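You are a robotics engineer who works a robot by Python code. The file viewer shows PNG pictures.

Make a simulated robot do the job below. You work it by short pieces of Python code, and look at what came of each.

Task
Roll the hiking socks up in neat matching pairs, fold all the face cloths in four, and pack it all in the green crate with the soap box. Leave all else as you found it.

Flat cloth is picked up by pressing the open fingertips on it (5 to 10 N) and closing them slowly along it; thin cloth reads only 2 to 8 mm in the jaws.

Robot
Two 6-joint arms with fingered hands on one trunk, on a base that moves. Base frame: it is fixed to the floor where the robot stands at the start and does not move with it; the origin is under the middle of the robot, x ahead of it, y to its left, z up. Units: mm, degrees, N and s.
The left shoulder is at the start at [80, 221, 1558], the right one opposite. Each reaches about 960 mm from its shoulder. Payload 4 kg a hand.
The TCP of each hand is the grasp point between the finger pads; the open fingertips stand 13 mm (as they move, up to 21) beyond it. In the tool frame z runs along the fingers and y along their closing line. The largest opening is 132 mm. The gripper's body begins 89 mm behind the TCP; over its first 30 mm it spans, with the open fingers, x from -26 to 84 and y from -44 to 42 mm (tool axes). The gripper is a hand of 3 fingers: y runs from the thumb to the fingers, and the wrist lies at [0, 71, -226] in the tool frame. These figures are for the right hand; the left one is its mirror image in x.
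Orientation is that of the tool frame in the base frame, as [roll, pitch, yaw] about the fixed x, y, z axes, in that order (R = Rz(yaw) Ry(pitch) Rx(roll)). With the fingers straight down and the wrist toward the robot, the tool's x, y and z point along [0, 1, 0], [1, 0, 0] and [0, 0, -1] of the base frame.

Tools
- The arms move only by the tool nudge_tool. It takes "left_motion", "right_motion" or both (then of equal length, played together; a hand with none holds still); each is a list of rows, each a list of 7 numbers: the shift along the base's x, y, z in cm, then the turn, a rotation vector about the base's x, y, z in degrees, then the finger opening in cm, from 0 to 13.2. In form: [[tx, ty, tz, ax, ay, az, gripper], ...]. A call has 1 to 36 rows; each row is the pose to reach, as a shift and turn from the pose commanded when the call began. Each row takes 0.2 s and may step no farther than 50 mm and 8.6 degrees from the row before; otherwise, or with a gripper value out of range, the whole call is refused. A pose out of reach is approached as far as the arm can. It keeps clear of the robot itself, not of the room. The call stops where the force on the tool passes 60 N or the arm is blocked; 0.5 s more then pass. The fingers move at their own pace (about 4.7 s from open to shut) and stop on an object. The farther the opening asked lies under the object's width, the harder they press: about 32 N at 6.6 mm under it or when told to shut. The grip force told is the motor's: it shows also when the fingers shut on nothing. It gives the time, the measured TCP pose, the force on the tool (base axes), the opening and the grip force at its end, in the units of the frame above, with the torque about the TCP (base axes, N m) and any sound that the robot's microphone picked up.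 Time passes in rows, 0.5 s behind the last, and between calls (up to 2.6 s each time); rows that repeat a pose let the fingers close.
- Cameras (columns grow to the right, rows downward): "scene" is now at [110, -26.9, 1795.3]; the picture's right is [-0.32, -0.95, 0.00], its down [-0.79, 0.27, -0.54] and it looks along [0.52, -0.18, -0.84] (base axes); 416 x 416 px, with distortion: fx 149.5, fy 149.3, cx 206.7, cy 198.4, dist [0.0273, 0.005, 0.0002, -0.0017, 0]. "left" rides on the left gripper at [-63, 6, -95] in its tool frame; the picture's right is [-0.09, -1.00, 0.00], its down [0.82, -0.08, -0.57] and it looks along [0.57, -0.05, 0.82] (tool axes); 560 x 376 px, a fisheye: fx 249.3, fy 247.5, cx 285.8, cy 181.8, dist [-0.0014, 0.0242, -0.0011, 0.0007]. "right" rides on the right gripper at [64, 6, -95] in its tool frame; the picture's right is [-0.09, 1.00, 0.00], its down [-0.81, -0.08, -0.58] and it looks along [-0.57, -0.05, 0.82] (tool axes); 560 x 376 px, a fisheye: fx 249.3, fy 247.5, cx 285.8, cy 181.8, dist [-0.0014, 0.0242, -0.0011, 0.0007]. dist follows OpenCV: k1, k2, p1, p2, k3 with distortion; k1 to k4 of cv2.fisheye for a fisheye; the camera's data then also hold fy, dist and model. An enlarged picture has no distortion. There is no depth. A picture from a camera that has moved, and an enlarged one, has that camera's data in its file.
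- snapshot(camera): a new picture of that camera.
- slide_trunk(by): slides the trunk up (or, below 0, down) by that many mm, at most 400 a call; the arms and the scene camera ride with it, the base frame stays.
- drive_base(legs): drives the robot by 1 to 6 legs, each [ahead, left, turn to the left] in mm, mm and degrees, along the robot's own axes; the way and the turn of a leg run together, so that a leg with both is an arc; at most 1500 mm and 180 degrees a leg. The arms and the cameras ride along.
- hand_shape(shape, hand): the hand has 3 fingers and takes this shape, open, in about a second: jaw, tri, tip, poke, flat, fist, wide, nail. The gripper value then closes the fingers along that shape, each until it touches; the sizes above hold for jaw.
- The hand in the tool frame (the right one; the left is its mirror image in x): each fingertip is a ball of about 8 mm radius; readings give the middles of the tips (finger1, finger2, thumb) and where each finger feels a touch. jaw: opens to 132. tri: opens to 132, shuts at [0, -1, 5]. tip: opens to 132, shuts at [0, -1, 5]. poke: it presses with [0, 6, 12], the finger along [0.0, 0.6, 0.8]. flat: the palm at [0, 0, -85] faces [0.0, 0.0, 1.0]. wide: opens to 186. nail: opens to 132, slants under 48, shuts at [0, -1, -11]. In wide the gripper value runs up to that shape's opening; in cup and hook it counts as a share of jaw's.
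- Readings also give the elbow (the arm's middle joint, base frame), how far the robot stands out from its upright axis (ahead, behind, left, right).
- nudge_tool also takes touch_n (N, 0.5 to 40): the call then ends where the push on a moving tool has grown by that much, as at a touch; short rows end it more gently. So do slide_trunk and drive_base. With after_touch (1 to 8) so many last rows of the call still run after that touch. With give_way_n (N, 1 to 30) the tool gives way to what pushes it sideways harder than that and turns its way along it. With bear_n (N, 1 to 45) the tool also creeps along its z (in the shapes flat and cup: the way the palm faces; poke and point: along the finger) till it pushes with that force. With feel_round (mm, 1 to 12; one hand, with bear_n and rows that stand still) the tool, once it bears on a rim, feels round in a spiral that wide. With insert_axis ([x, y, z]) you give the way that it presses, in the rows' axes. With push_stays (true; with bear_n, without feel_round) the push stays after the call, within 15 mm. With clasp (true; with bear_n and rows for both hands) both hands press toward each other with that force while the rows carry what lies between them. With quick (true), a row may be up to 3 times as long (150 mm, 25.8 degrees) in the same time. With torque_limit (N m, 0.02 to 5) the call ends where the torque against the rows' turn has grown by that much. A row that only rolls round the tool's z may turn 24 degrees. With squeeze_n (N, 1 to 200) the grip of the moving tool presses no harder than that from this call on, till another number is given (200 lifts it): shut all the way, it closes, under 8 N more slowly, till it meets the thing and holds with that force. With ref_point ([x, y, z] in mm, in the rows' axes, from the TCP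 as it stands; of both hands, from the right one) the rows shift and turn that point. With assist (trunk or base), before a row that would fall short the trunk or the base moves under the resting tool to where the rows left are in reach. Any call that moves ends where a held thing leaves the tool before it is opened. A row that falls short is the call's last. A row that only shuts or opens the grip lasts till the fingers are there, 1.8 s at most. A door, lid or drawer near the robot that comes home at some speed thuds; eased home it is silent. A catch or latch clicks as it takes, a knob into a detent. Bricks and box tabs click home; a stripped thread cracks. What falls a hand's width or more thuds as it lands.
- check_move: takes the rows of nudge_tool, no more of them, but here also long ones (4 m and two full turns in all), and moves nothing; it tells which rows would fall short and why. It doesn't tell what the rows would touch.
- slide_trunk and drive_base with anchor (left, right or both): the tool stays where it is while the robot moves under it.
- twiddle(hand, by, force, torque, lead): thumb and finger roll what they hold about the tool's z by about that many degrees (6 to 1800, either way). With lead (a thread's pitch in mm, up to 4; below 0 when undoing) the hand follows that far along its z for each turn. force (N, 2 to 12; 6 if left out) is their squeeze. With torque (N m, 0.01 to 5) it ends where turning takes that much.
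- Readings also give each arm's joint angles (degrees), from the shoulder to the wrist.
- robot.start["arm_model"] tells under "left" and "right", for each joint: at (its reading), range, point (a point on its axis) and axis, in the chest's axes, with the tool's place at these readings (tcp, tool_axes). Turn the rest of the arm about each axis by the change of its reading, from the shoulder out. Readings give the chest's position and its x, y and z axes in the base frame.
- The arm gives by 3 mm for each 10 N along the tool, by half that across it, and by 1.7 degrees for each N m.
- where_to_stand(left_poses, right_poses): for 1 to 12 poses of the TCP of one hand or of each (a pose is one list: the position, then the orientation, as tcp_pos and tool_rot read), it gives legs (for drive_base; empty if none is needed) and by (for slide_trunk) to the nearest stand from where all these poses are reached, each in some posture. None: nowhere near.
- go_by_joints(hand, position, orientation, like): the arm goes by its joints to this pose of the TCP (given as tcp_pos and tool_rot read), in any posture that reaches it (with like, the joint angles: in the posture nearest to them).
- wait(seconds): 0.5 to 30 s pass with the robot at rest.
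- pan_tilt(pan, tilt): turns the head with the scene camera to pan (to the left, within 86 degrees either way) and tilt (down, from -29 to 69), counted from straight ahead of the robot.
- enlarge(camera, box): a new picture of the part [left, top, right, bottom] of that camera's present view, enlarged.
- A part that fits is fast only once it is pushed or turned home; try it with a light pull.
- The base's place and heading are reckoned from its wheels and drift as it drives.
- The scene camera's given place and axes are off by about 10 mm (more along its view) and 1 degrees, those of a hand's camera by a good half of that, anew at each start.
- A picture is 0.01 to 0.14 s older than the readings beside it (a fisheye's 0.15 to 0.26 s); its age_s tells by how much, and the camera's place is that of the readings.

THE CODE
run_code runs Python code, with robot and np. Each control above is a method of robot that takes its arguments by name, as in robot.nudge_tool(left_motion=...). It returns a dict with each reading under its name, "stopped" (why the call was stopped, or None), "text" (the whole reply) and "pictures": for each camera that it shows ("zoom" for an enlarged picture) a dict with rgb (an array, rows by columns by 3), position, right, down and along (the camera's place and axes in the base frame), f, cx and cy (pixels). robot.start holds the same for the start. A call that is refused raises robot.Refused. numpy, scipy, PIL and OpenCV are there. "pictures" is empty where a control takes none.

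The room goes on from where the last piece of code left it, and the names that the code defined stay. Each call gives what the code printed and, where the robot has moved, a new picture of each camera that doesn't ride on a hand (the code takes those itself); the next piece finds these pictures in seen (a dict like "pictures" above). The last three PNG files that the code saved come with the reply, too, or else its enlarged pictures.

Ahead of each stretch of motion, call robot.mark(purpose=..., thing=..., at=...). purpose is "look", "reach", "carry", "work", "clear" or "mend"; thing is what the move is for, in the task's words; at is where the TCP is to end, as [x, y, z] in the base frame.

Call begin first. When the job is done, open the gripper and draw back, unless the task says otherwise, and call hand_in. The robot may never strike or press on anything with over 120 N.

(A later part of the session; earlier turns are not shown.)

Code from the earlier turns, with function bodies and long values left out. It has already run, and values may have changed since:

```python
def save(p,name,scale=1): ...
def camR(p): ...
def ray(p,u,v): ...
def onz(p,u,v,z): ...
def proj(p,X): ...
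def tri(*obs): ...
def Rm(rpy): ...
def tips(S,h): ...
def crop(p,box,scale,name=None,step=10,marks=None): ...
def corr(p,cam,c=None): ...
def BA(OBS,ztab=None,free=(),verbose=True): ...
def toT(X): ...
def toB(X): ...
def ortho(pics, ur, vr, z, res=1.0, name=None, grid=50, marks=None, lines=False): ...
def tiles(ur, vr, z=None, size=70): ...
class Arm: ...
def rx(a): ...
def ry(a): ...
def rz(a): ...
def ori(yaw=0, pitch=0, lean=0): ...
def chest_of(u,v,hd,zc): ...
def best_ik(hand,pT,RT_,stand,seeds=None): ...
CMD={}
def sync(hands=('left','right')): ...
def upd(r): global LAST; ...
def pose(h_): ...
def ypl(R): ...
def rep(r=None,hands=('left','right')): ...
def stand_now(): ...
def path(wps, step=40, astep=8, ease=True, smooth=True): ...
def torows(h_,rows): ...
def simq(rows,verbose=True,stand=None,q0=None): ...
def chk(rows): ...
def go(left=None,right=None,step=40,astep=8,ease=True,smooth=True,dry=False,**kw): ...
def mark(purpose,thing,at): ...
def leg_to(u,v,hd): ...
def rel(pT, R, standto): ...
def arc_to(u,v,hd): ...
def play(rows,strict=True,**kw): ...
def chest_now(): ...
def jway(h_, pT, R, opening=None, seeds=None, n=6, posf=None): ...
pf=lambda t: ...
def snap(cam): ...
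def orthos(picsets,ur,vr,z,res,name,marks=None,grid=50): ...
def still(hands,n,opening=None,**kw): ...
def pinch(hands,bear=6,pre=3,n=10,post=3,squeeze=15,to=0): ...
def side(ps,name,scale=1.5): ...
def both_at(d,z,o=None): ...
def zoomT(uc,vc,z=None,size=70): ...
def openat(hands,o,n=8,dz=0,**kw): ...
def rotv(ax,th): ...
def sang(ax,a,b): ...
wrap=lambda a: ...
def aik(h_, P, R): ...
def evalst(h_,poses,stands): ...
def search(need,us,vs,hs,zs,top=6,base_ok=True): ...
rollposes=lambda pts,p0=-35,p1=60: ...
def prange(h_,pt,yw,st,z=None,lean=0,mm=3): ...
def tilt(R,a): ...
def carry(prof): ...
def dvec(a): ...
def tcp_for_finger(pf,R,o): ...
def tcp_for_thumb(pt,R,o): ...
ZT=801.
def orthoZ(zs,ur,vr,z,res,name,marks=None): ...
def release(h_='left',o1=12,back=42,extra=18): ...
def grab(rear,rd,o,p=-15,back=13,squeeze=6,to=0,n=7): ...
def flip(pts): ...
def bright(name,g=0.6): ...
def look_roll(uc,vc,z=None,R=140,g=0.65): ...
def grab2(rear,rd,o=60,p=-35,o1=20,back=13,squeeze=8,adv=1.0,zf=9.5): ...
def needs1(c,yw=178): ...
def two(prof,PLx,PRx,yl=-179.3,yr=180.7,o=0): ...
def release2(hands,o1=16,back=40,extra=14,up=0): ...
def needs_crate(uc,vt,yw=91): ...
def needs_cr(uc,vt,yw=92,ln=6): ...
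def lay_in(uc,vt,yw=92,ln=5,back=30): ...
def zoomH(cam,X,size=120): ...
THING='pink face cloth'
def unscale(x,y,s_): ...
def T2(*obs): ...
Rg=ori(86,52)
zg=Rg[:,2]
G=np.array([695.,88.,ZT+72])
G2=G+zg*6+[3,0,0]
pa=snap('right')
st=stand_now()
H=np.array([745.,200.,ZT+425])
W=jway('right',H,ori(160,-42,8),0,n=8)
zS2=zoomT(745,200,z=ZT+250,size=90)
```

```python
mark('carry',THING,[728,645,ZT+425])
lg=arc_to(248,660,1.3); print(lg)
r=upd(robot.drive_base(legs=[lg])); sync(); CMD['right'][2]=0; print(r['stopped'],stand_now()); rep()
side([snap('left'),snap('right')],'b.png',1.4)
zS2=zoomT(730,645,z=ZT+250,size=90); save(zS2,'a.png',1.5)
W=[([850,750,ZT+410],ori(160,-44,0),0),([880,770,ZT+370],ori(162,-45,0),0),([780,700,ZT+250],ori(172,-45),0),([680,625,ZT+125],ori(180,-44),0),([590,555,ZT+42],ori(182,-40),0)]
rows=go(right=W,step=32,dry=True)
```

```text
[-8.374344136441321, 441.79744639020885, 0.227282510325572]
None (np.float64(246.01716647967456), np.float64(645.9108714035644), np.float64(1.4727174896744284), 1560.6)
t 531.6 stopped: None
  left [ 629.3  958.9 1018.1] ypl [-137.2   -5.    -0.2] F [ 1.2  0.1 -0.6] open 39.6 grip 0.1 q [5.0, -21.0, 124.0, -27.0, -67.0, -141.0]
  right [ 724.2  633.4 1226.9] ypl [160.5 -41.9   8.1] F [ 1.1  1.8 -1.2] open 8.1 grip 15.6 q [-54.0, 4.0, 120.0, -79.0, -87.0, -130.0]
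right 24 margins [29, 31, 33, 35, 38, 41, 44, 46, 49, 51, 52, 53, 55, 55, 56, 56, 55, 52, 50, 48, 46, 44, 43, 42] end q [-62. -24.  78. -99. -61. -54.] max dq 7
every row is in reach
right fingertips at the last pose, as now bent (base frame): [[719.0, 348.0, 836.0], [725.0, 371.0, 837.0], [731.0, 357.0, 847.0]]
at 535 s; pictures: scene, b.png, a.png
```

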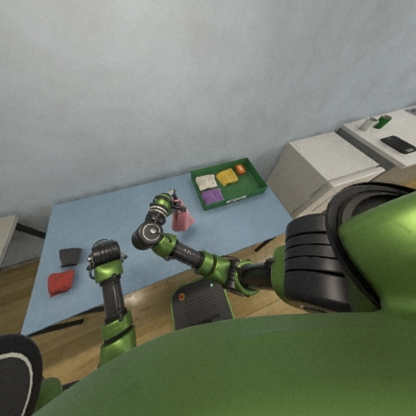

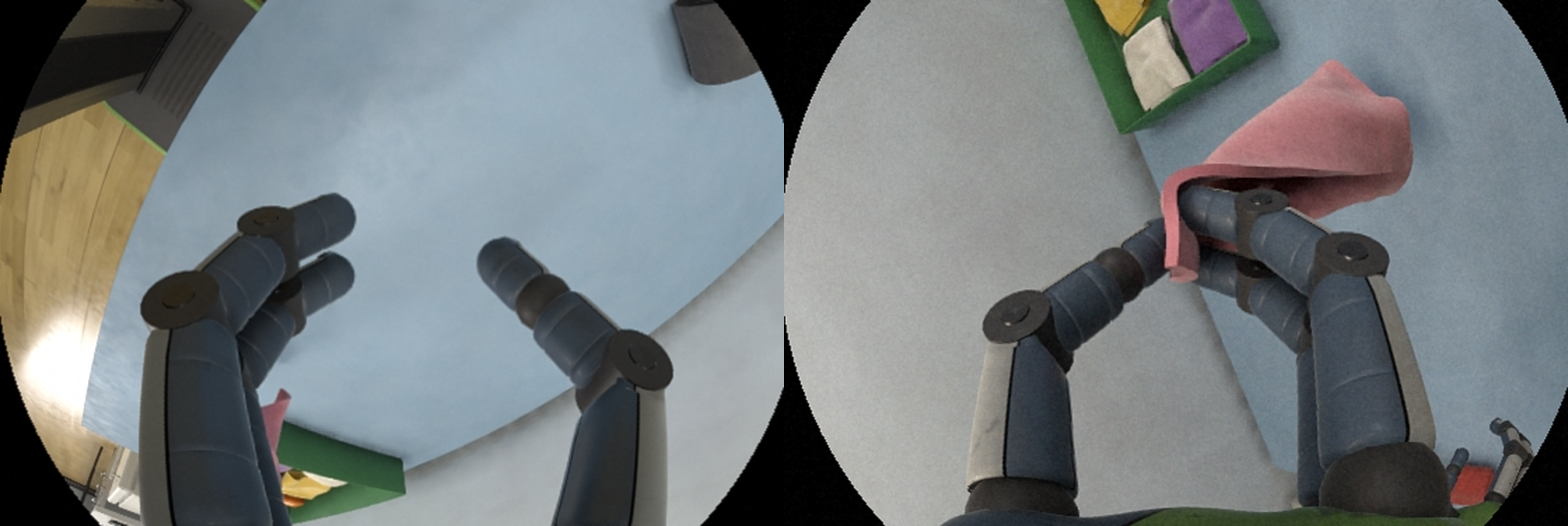

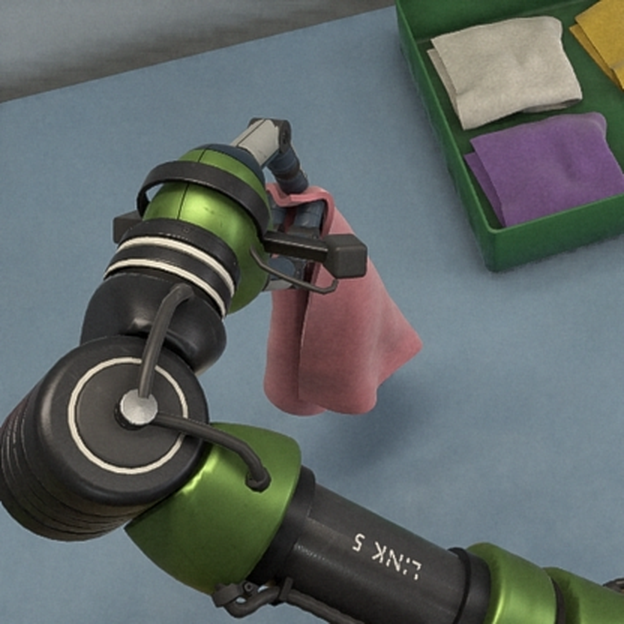

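```python
zS3=zoomT(725,620,z=ZT+250,size=48); save(zS3,'a.png',2)
zR3=zoomH('right',[720,620,ZT+300],size=230); save(zR3,'b.png',1.7)
zL3=zoomH('left',[720,620,ZT+130],size=130); save(zL3,'c.png',1.4)
```

```text
at 539 s; pictures: a.png, b.png, c.png
```

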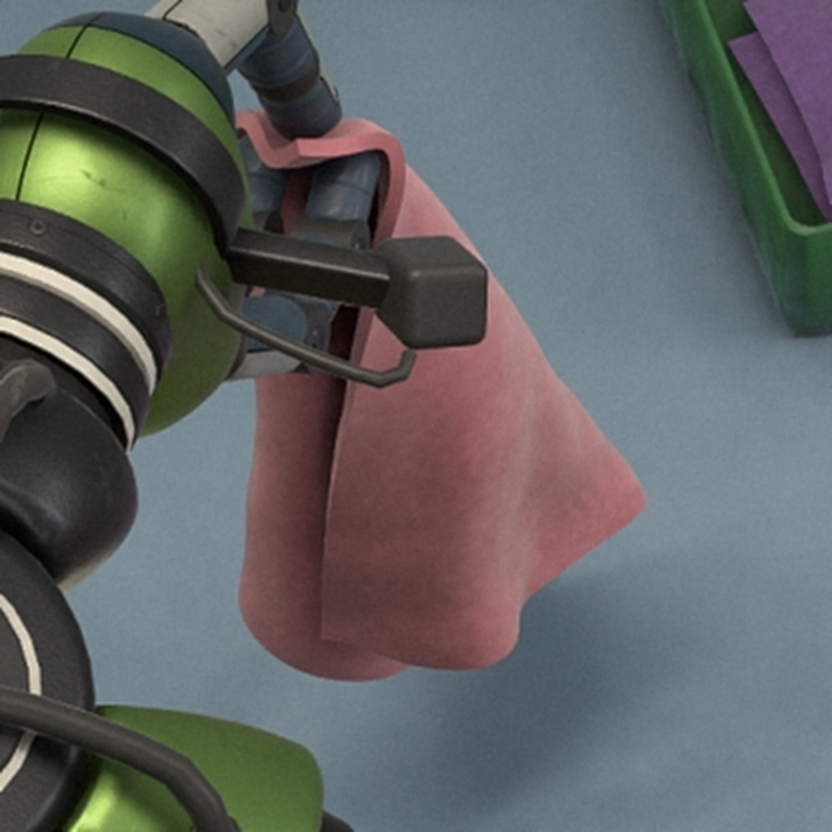

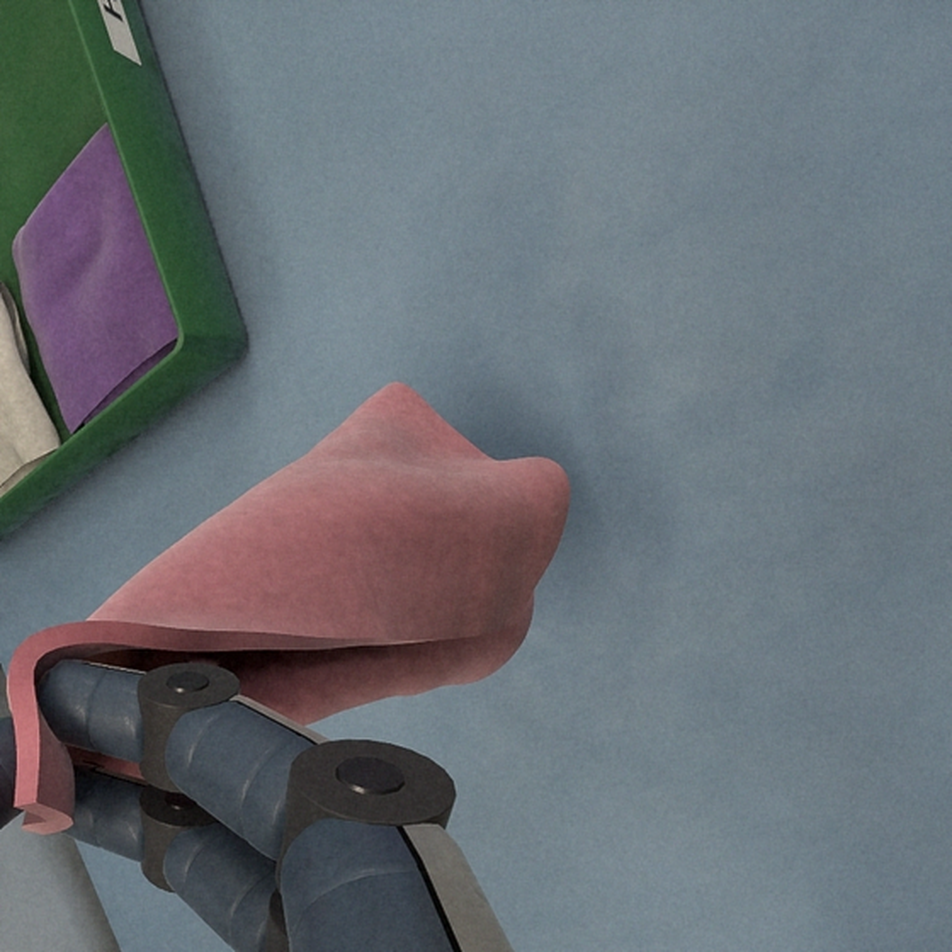

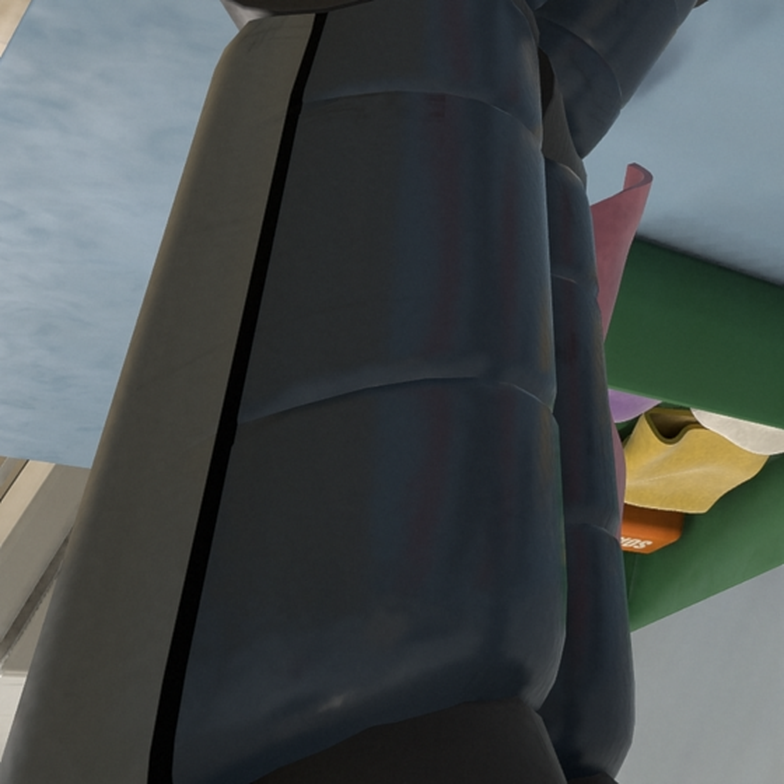

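```python
for nm,a_,b_ in [('A',(321,637),(497,634)),('nr lobe',(505,655),(560,468)),('fr lobe',(647,497),(398,383)),('B lobe',(270,660),(505,672))]:
    print(nm,*[np.round(x,1) for x in T2((zS3,'scene',*a_,2),(zR3,'right',*b_,1.7))])
W=[([800,715,ZT+405],ori(160,-36,-8),0),([812,715,ZT+368],ori(160,-32,-14),0),([775,610,ZT+250],ori(162,-26,-22),0),([735,500,ZT+128],ori(164,-22,-26),0),([700,405,ZT+44],ori(165,-20,-26),0)]
rows=go(right=W,step=32,dry=True)
print([np.round(r[0]+r[1]@[0,71,-226]) for r in rows['right'][::3]], np.round(CMD['left'][0]+CMD['left'][1]@[0,71,-226]))
```

```text
A [705.  672.9 164.1] [3.2 3.2]
nr lobe [674.6 614.2 178.6] [1.5 1.5]
fr lobe [728.8 553.8 148.1] [2.1 2.1]
B lobe [705.2 691.7 158.3] [4.2 4.2]
right 21 margins [29, 31, 34, 38, 39, 40, 39, 38, 36, 36, 36, 38, 40, 42, 40, 19, -45, -159, -224, -263, -279] end q [  35.  -11.   79.   76.  -37. -172.] max dq 29
right hand would fall short: row 17, 18, 19, 20, 21 (row 17: joint 6 at its end (1 is at the shoulder); short by 6.0 mm and 0.0 degrees; another posture of the arm reaches the last pose; with assist the robot looks for a place from which the rows are in reach)
right fingertips at the last pose, as now bent (base frame): [[778.0, 177.0, 835.0], [787.0, 197.0, 845.0], [793.0, 179.0, 847.0]]
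[array([ 552.,  738., 1348.]), array([ 606.,  756., 1348.]), array([ 624.,  693., 1280.]), array([ 606.,  603., 1225.]), array([ 589.,  526., 1162.]), array([ 573.,  451., 1097.]), array([ 553.,  381., 1039.])] [ 563.  897. 1237.]
at 539 s; pictures: scene
```

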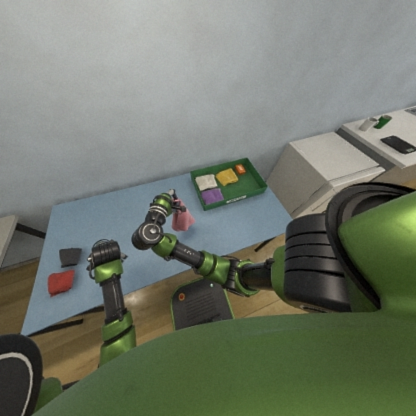

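```python
W=[([790,712,ZT+405],ori(160,-40,2),0),([800,715,ZT+368],ori(160,-38,-2),0),([768,610,ZT+250],ori(160,-34,-6),0),([733,500,ZT+128],ori(160,-28,-8),0),([702,405,ZT+44],ori(160,-22,-8),0)]
rows=go(right=W,step=32,dry=True)
print([np.round(r[0]+r[1]@[0,71,-226]) for r in rows['right'][::3]], np.round(CMD['left'][0]+CMD['left'][1]@[0,71,-226]))
```

```text
right 21 margins [29, 30, 31, 34, 38, 40, 43, 45, 43, 42, 42, 43, 44, 46, 48, 49, 48, 47, 47, 48, 48] end q [   2.  -18.   85.  -64.  -12. -102.] max dq 6
every row is in reach
right fingertips at the last pose, as now bent (base frame): [[778.0, 176.0, 838.0], [792.0, 195.0, 841.0], [795.0, 178.0, 847.0]]
[array([ 553.,  741., 1347.]), array([ 605.,  788., 1334.]), array([ 609.,  746., 1263.]), array([ 591.,  668., 1211.]), array([ 578.,  601., 1154.]), array([ 566.,  533., 1097.]), array([ 556.,  463., 1049.])] [ 563.  897. 1237.]
at 539 s; pictures: scene
```

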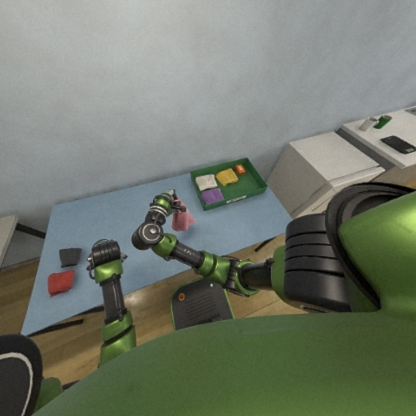

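```python
W=[([785,685,ZT+405],ori(160,-40,2),0),([797,688,ZT+368],ori(160,-38,-2),0),([768,590,ZT+250],ori(160,-34,-6),0),([733,485,ZT+128],ori(160,-28,-8),0),([702,392,ZT+44],ori(160,-22,-8),0)]
mark('work',THING,[702,392,ZT+44])
go(right=W,step=32); rep()
T=tiles((480,950),(320,850),size=75)
ortho(T,(480,950),(320,850),ZT+3,res=.6,name='a.png',grid=50)
side([snap('left'),snap('right')],'b.png',1.4)
```

```text
t 544.1 stopped: None
  left [ 629.1  957.2 1018.7] ypl [-137.3   -5.1   -0.3] F [ 1.2 -0.5  0.3] open 39.6 grip 0.1 q [5.0, -21.0, 124.0, -27.0, -67.0, -141.0]
  right [701.6 390.2 845.4] ypl [160.1 -22.2  -8.1] F [ 0.4  1.2 -1. ] open 8.4 grip 15.0 q [6.0, -19.0, 86.0, -59.0, -9.0, -109.0]
   right joints allow a turn about the tool's z of : [340.0, 0.0]
at 544 s; pictures: scene, a.png, b.png
```

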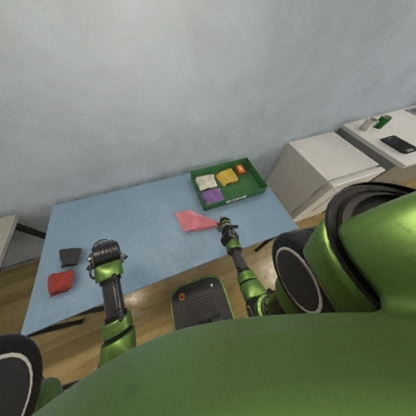

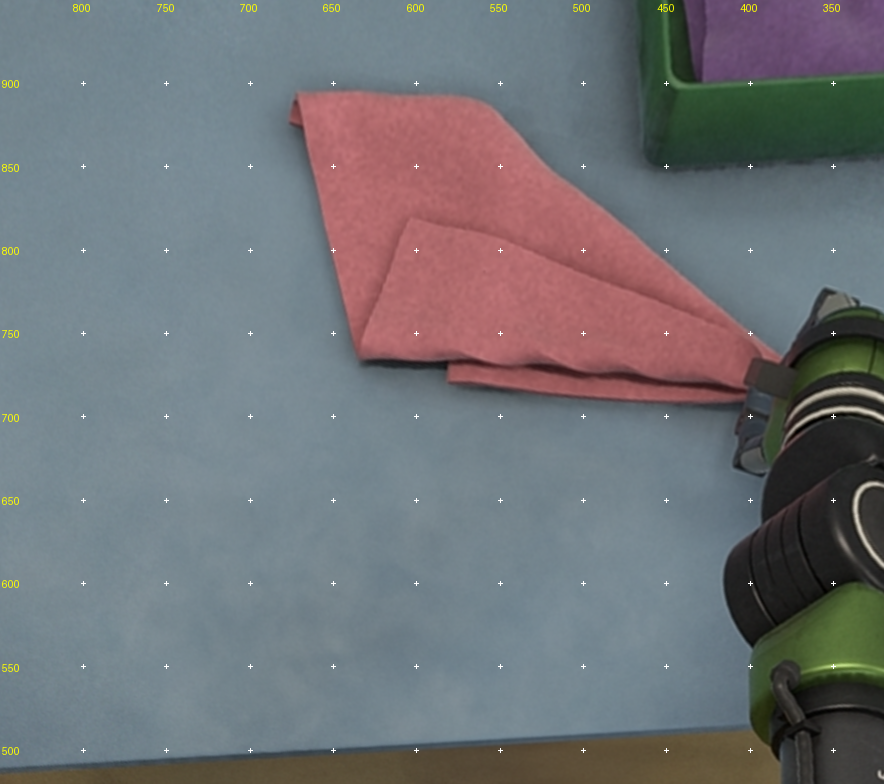

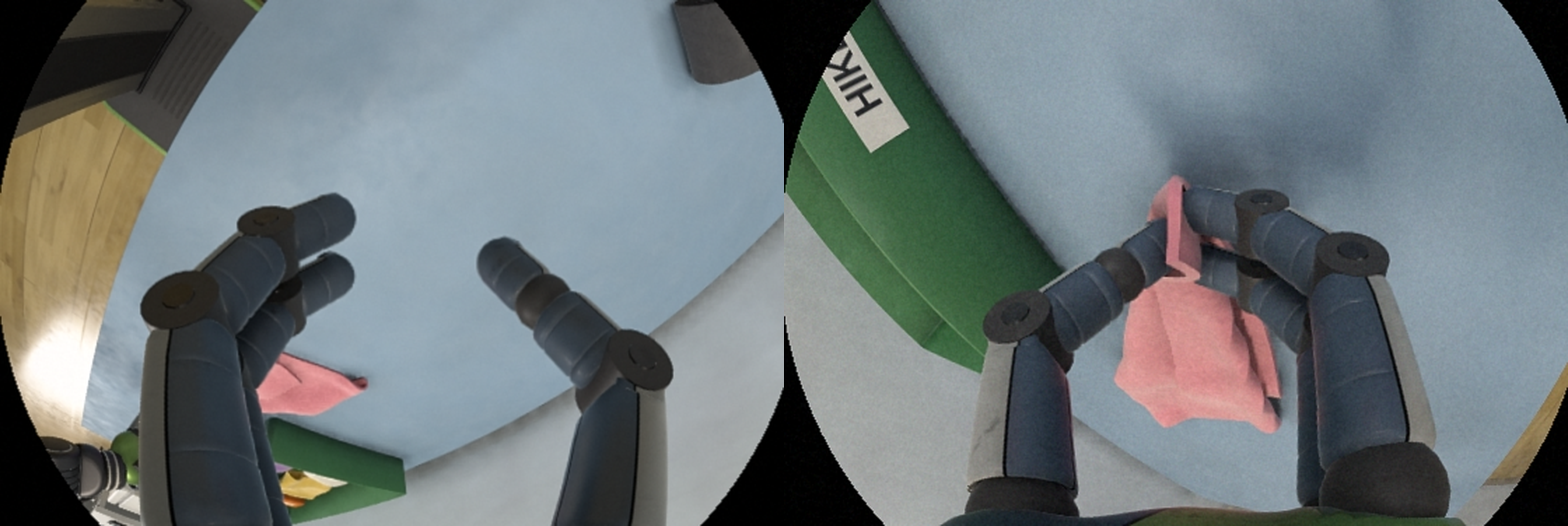

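```python
zS4=zoomT(800,590,z=ZT+10,size=36); save(zS4,'a.png',2.2)
zR4=zoomH('right',[790,580,ZT+10],size=130); save(zR4,'b.png',1.7)
zL4=zoomH('left',[800,620,ZT+10],size=100); save(zL4,'c.png',1.6)
```

```text
at 544 s; pictures: a.png, b.png, c.png
```

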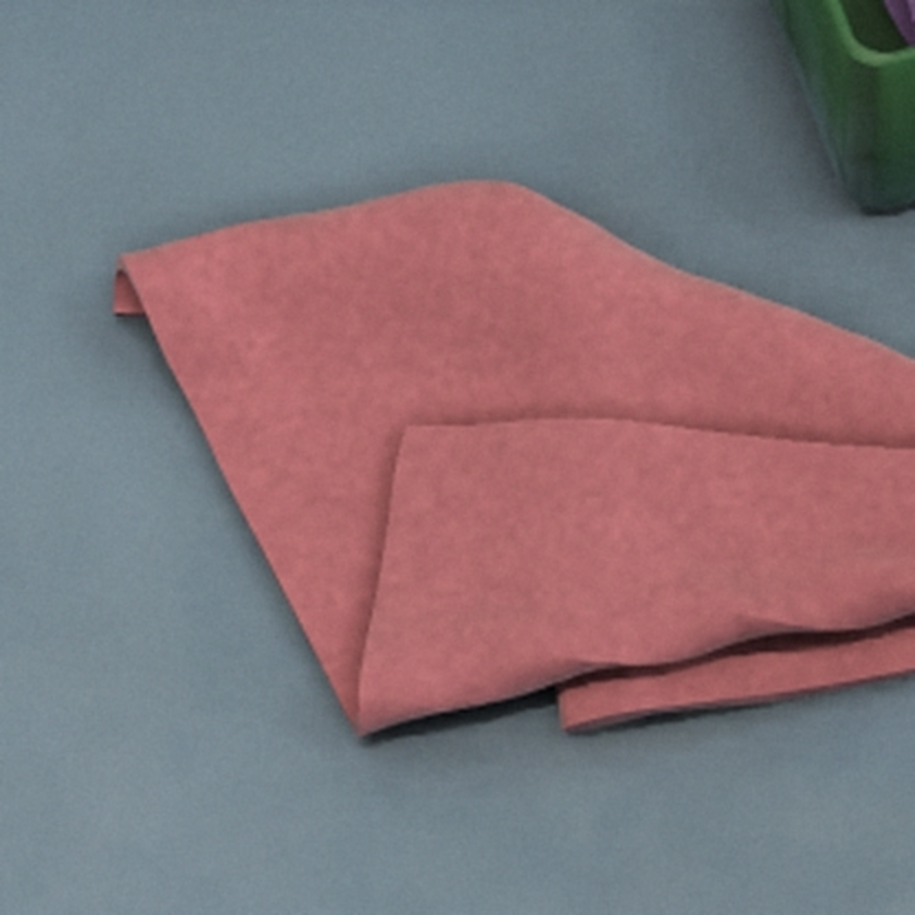

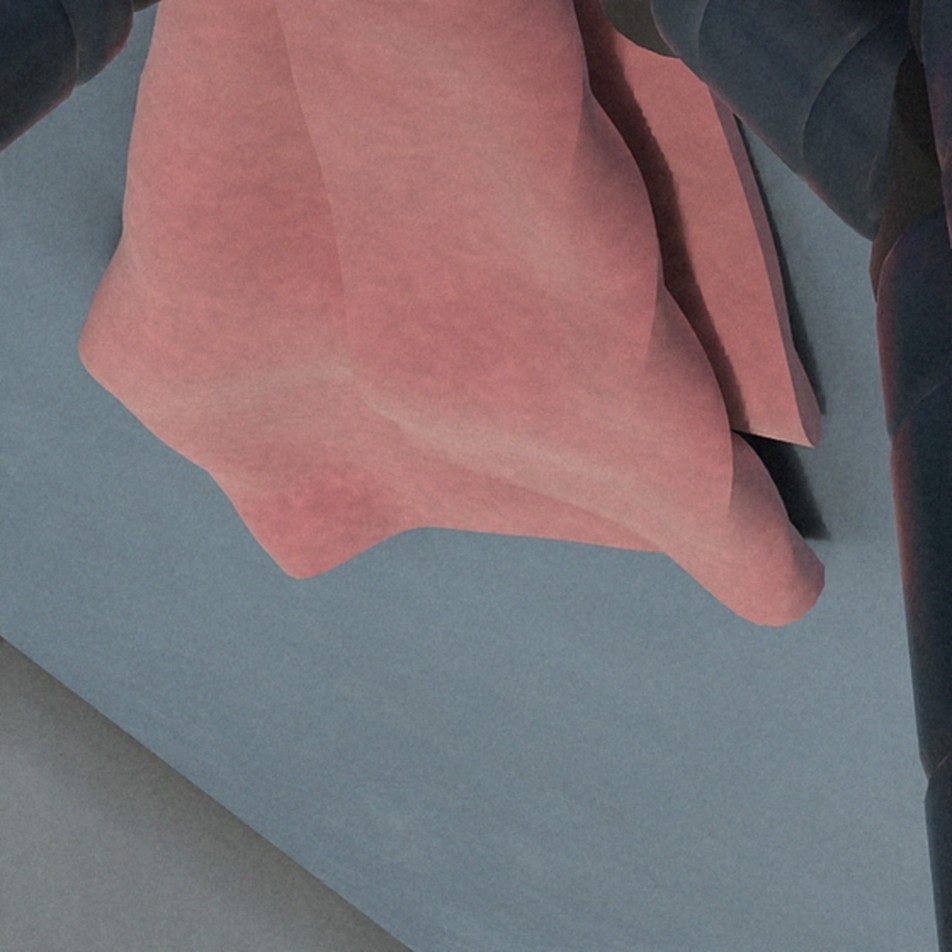

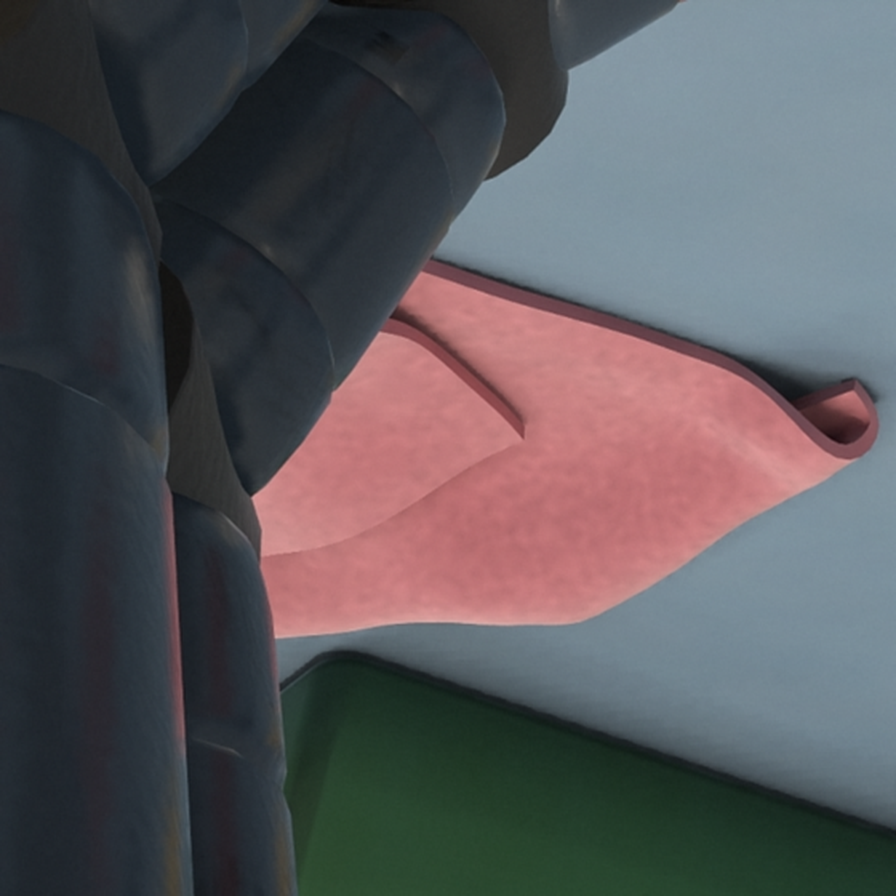

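```python
for nm,obs in [('A',[(zS4,'scene',567,726,2.2),(zR4,'right',810,445,1.7)]),('B',[(zS4,'scene',405,428,2.2),(zL4,'left',523,436,1.6)]),('Cloop',[(zS4,'scene',122,257,2.2),(zL4,'left',845,457,1.6)]),('foldend',[(zS4,'scene',360,725,2.2),(zR4,'right',790,622,1.7)]),('foldkink',[(zS4,'scene',600,662,2.2),(zR4,'right',733,430,1.7)])]:
    print(nm,*[np.round(x,1) for x in T2(*obs)])
W=[([650,760,ZT+160],ori(-155,-15),44),([680,625,ZT+95],ori(-168,-22),44)]
rows=go(left=W,step=36,dry=True)
print(np.round(rows['left'][-1][0]+rows['left'][-1][1]@[0,71,-226]), np.round(CMD['right'][0]+CMD['right'][1]@[0,71,-226]))
```

```text
A [720.8 580.9   5.9] [0.4 0.4]
B [816.2 604.4   9.2] [0.1 0.1]
Cloop [882.1 669.7  21.4] [1.5 1.5]
foldend [734.4 633.7  16.4] [2.5 2.5]
foldkink [731.9 568.7  11.8] [1.3 1.3]
left 12 margins [24, 25, 26, 29, 32, 36, 40, 44, 49, 50, 52, 53] end q [-54.  -2.  81. -64. -62. -92.] max dq 8
every row is in reach
left fingertips at the last pose, as now bent (base frame): [[808.0, 414.0, 882.0], [806.0, 390.0, 881.0], [859.0, 397.0, 904.0]]
[ 533.  594. 1079.] [ 551.  414. 1026.]
at 544 s; pictures: scene
```

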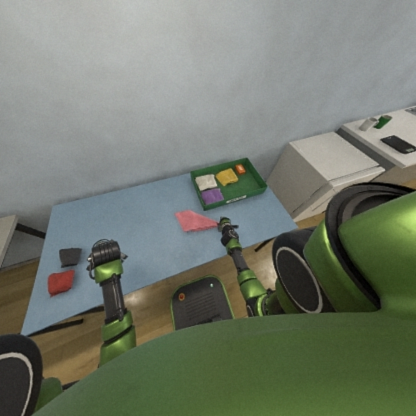

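```python
Pp=np.array([748.,611.]); Rp=ori(-177,-8)
W=[([670,760,ZT+160],ori(-157,-8),44),([742,622,ZT+70],ori(-175,-8),44),([*Pp,ZT+45],Rp,44)]
rows=go(left=W,step=36,dry=True)
mark('reach',THING,[*Pp,ZT+20])
go(left=W,step=36); rep(hands=['left'])
pl=snap('left'); side([pl],'b.png',1.8)
orthos([[corr(pl,'left')]],(660,900),(470,700),ZT+9,.3,'a.png',marks=[Pp],grid=25)
```

```text
left 13 margins [24, 25, 27, 30, 33, 38, 42, 48, 54, 54, 55, 58, 60] end q [ -40.   11.   62.  -46.  -43. -112.] max dq 10
every row is in reach
left fingertips at the last pose, as now bent (base frame): [[869.0, 385.0, 838.0], [863.0, 362.0, 837.0], [920.0, 360.0, 847.0]]
t 547.9 stopped: None
  left [747.4 608.6 846.3] ypl [-176.9   -8.1    0. ] F [-0.3 -0.1  0.2] open 43.2 grip 0.2 q [-41.0, 10.0, 63.0, -47.0, -44.0, -111.0]
   left joints allow a turn about the tool's z of : [30.0, -110.0]
at 548 s; pictures: scene, b.png, a.png
```

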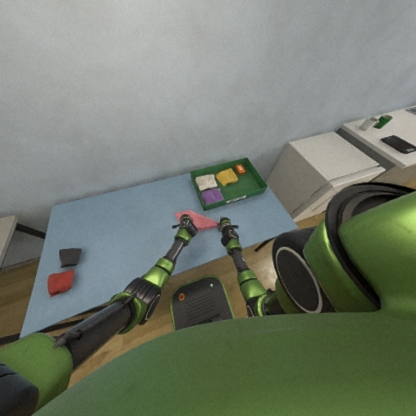

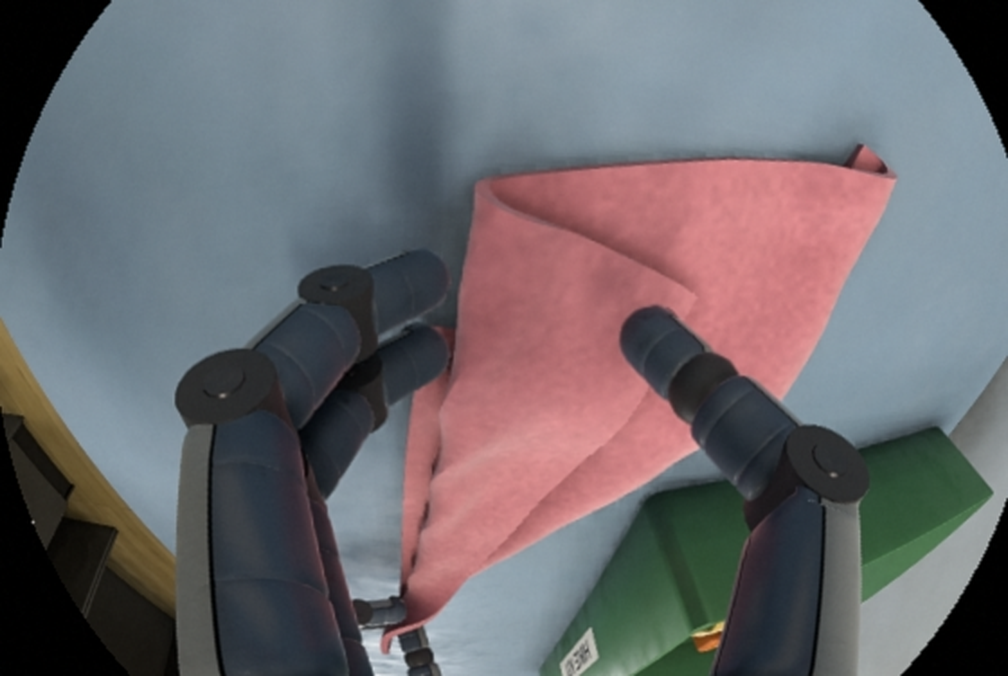

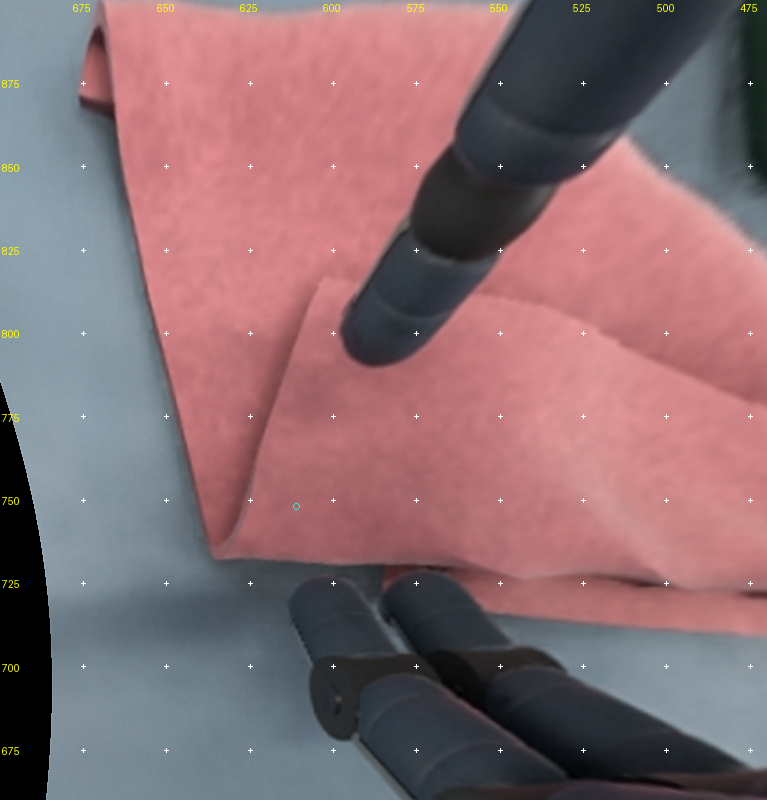

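```python
go(left=[([749,611,ZT+20],Rp,44)],step=16)
mark('work',THING,[749,611,ZT+17])
pinch(['left'],bear=5,pre=2,n=7,post=1,squeeze=12); CMD['left'][2]=0; rep(hands=['left'])
side([snap('left'),snap('right')],'b.png',1.4)
```

```text
t 553.2 stopped: None
  left [750.1 609.4 814.7] ypl [-176.9   -8.3    0. ] F [0.8 0.5 5.1] open 12.6 grip 12.7 q [-40.0, 13.0, 52.0, -53.0, -39.0, -103.0]
   left_mean force : [0.0, -0.06, 3.89]
   right_mean force : [0.9, 0.77, -1.12]
   left joints allow a turn about the tool's z of : [20.0, -60.0]
at 553 s; pictures: scene, b.png
```

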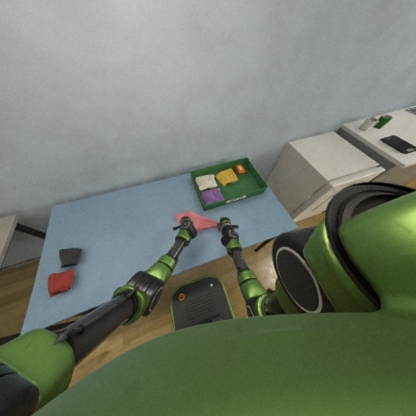

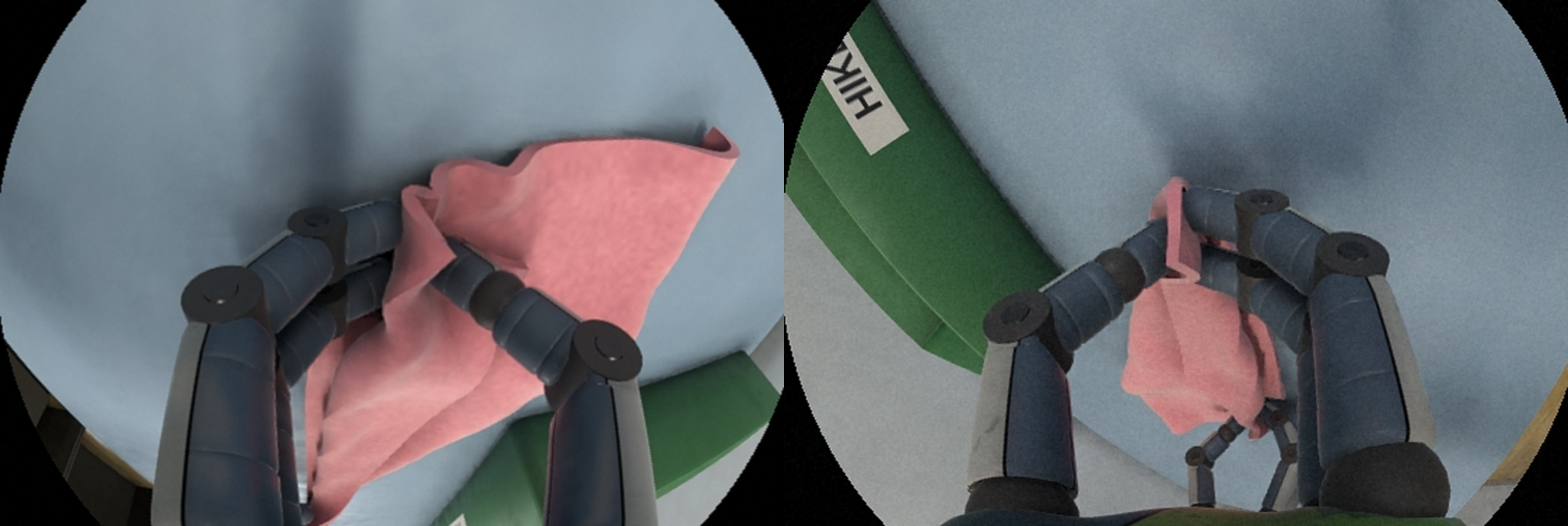

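```python
W=[([756,607,ZT+50],Rp,0),([800,590,ZT+72],ori(-177,-12),0),([848,568,ZT+50],ori(-177,-15),0)]
mark('work',THING,[848,568,ZT+50])
go(left=W,step=22); rep()
side([snap('left'),snap('right')],'b.png',1.4)
zS4=zoomT(790,560,z=ZT+10,size=56); save(zS4,'a.png',1.6)
```

```text
t 555.5 stopped: None
  left [847.3 568.1 848.9] ypl [-177.3  -14.8    0. ] F [ 0.1 -0.9 -0.4] open 11.1 grip 12.3 q [-39.0, 32.0, 26.0, -74.0, -33.0, -84.0]
  right [701.3 389.1 845.1] ypl [160.1 -22.2  -8.2] F [ 1.2  1.1 -1.1] open 8.1 grip 15.4 q [6.0, -19.0, 86.0, -59.0, -9.0, -108.0]
   left joints allow a turn about the tool's z of : [20.0, 0.0]
at 555 s; pictures: scene, b.png, a.png
```

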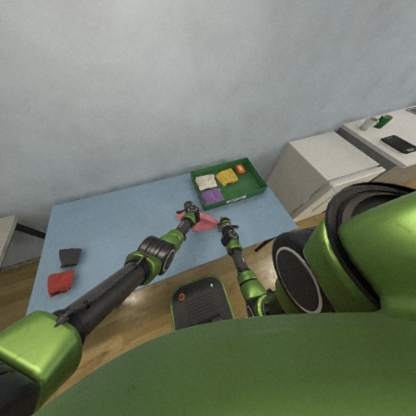

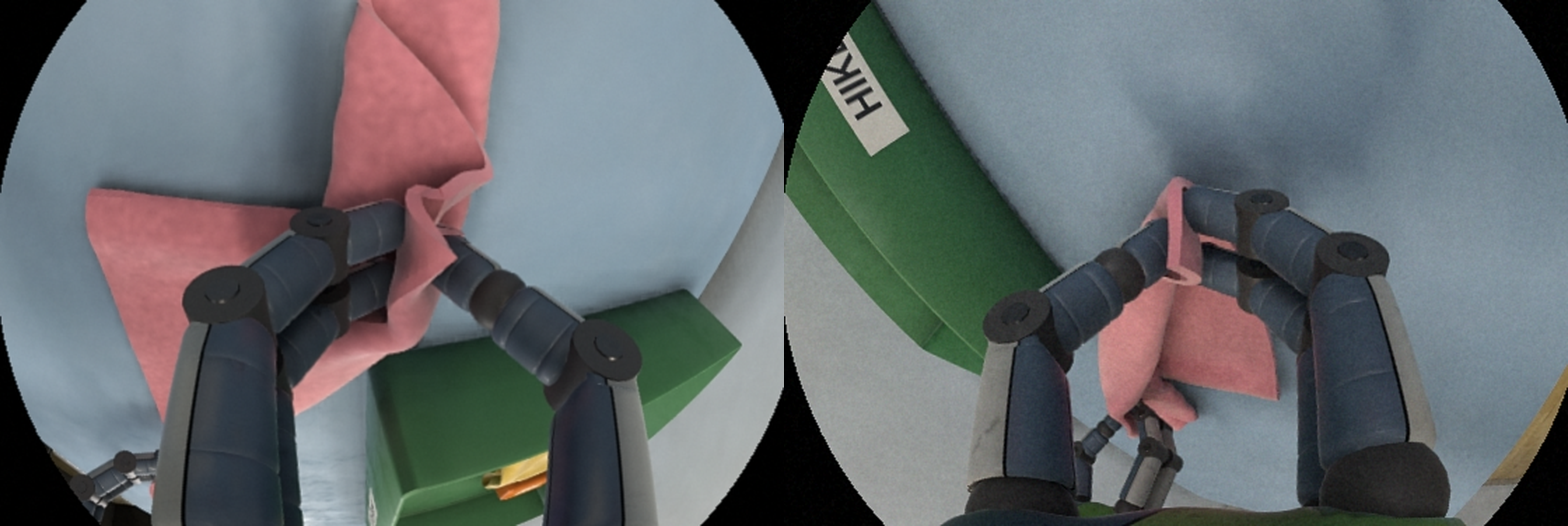

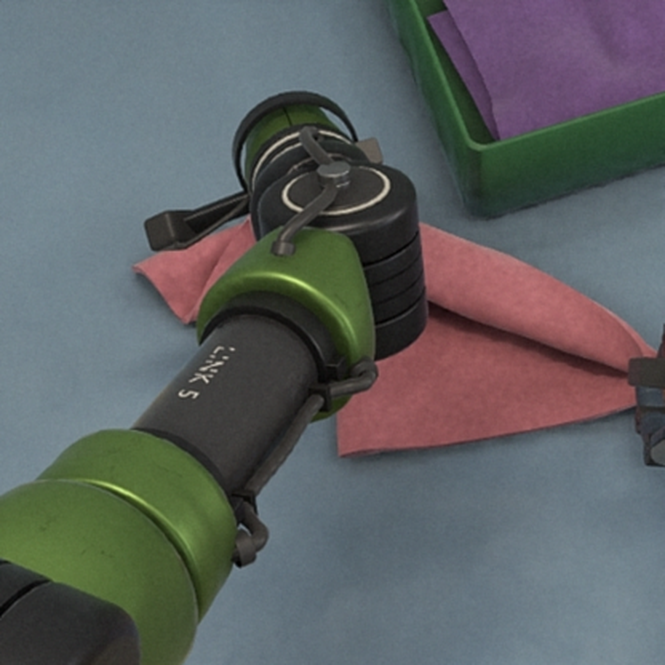

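```python
mark('reach',THING,[758,548,ZT+17])
play({'left':[(np.array([848,568,ZT+42.]),ori(-177,-15),20),(np.array([846,568,ZT+38.]),ori(-177,-15),34),(np.array([844,568,ZT+38.]),ori(-177,-15),46),(np.array([843,568,ZT+42.]),ori(-177,-15),48)]})
go(left=[([832,567,ZT+72],ori(-177,-13),48),([790,558,ZT+75],ori(-176,-6),48),([760,550,ZT+52],ori(-176,0),48)],step=24); rep(hands=['left'])
pl=snap('left'); side([pl,snap('right')],'b.png',1.4)
orthos([[corr(pl,'left')]],(680,920),(450,700),ZT+5,.3,'a.png',marks=[[760,548]],grid=25)
```

```text
Traceback (most recent call last):
  File "code161", line 2, in <module>
    play({'left':[(np.array([848,568,ZT+42.]),ori(-177,-15),20),(np.array([846,568,ZT+38.]),ori(-177,-15),34),(np.array([844,568,ZT+38.]),ori(-177,-15),46),(np.array([843,568,ZT+42.]),ori(-177,-15),48)]})
    ~~~~^^^^^^^^^^^^^^^^^^^^^^^^^^^^^^^^^^^^^^^^^^^^^^^^^^^^^^^^^^^^^^^^^^^^^^^^^^^^^^^^^^^^^^^^^^^^^^^^^^^^^^^^^^^^^^^^^^^^^^^^^^^^^^^^^^^^^^^^^^^^^^^^^^^^^^^^^^^^^^^^^^^^^^^^^^^^^^^^^^^^^^^^^^^^^^^^^^^^
  File "code14", line 8, in play
    if 'fall short' in t: raise RuntimeError(t)
                          ^^^^^^^^^^^^^^^^^^^^^
RuntimeError: left hand would fall short: row 2 (row 2: the arm is stretched; short by 4.0 mm and 0.0 degrees; another posture of the arm reaches the last pose; with assist the robot looks for a place from which the rows are in reach)
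left fingertips at the last pose, as now bent (base frame): [[965.0, 314.0, 835.0], [959.0, 290.0, 834.0], [982.0, 297.0, 842.0]]
at 555 s; pictures: scene
```

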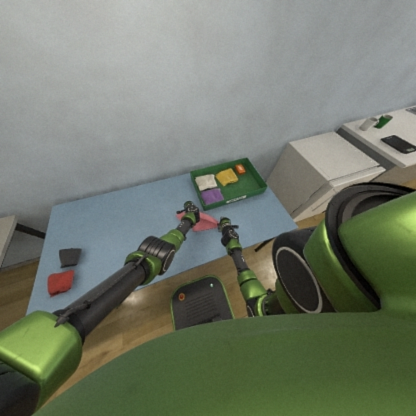

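```python
openat(['left'],48,n=5)
go(left=[([832,567,ZT+74],ori(-177,-13),48),([790,558,ZT+76],ori(-176,-6),48),([760,550,ZT+52],ori(-176,0),48)],step=24); rep(hands=['left'])
pl=snap('left'); side([pl,snap('right')],'b.png',1.4)
orthos([[corr(pl,'left')]],(680,920),(450,700),ZT+5,.3,'a.png',marks=[[760,548]],grid=25)
```

```text
t 560.2 stopped: None
  left [759.  550.5 851.3] ypl [-176.1    0.3    0. ] F [ 0. -1.  0.] open 46.8 grip 0.0 q [-43.0, 22.0, 48.0, -38.0, -47.0, -114.0]
   left joints allow a turn about the tool's z of : [30.0, -40.0]
at 560 s; pictures: scene, b.png, a.png
```

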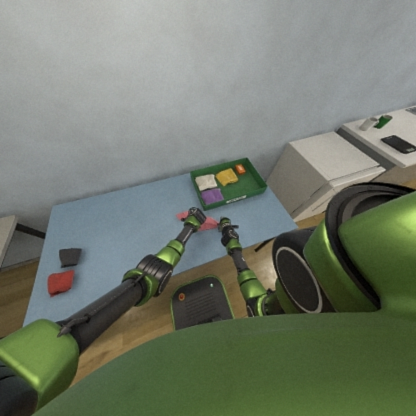

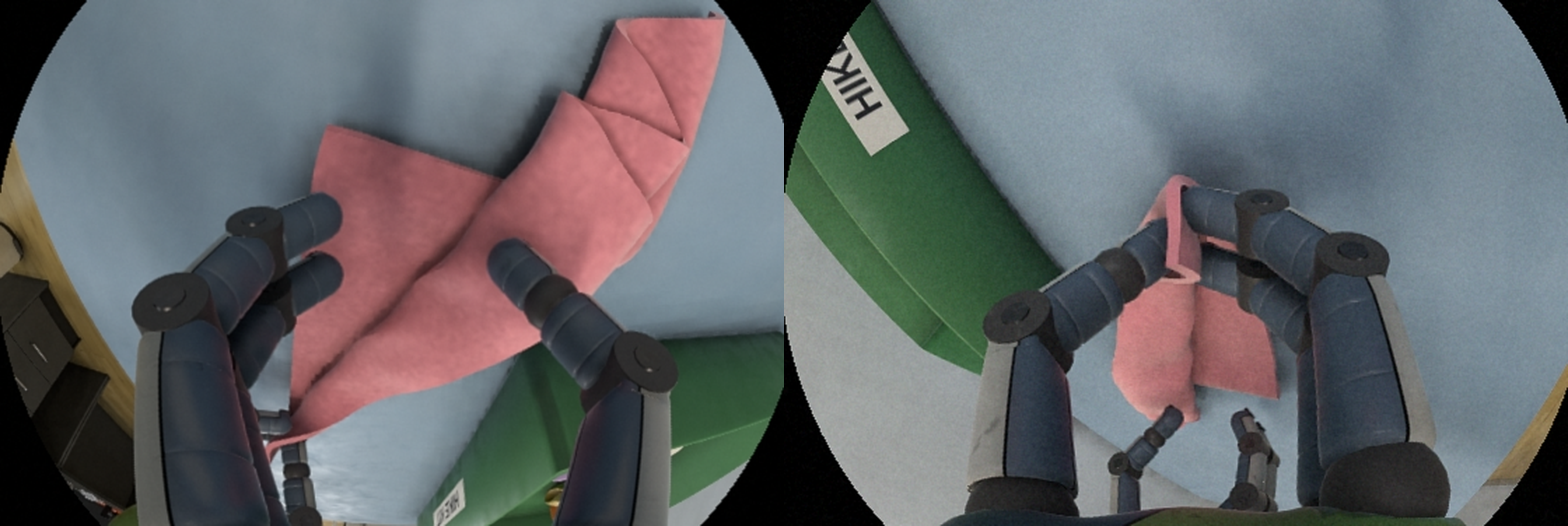

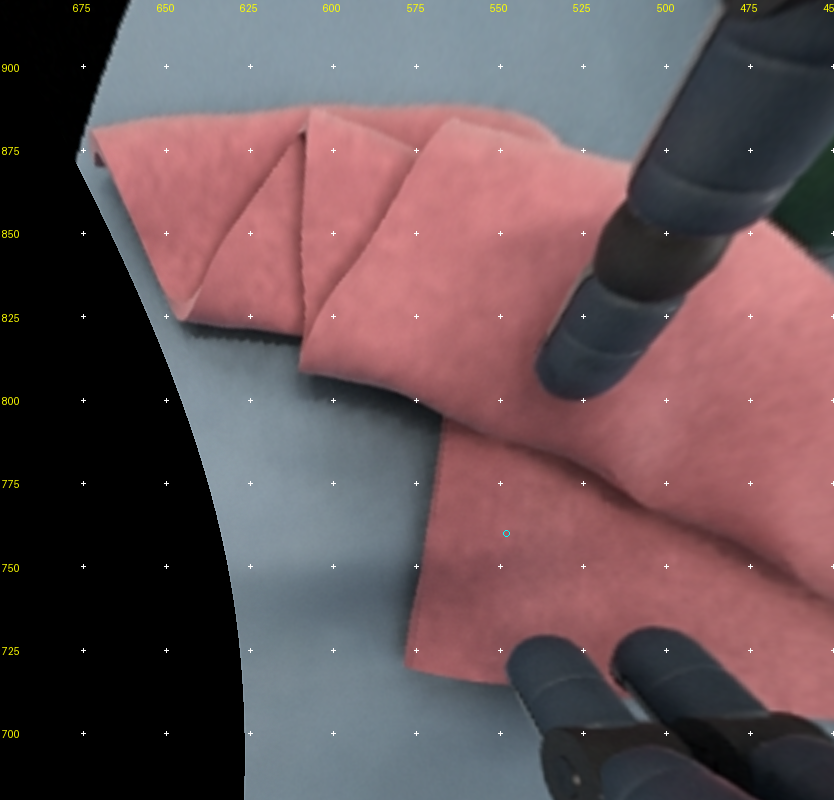

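```python
RA=ori(-169,0)
go(left=[([749,548,ZT+32],RA,42),([750,548,ZT+22],RA,42),([752.5,548,ZT+18],RA,45)],step=12); 
pa=snap('left')
mark('work',THING,[752,548,ZT+13])
pinch(['left'],bear=6.5,pre=3,n=9,post=1,squeeze=15); CMD['left'][2]=0; rep()
side([pa,snap('left')],'b.png',1.4); side([snap('right')],'a.png',1.4)
```

```text
t 566.9 stopped: None
  left [752.8 547.5 816.5] ypl [-169.1    0.1   -0.1] F [ 0.  -0.8  5.9] open 14.4 grip 14.8 q [-44.0, 30.0, 28.0, -49.0, -43.0, -94.0]
  right [701.2 389.2 844.9] ypl [160.1 -22.2  -8.2] F [ 0.6  1.7 -1. ] open 8.1 grip 15.1 q [6.0, -19.0, 86.0, -59.0, -9.0, -109.0]
   left_mean force : [-0.26, -0.43, 5.79]
   right_mean force : [1.12, 0.88, -1.15]
   left joints allow a turn about the tool's z of : [40.0, -10.0]
at 567 s; pictures: scene, b.png, a.png
```

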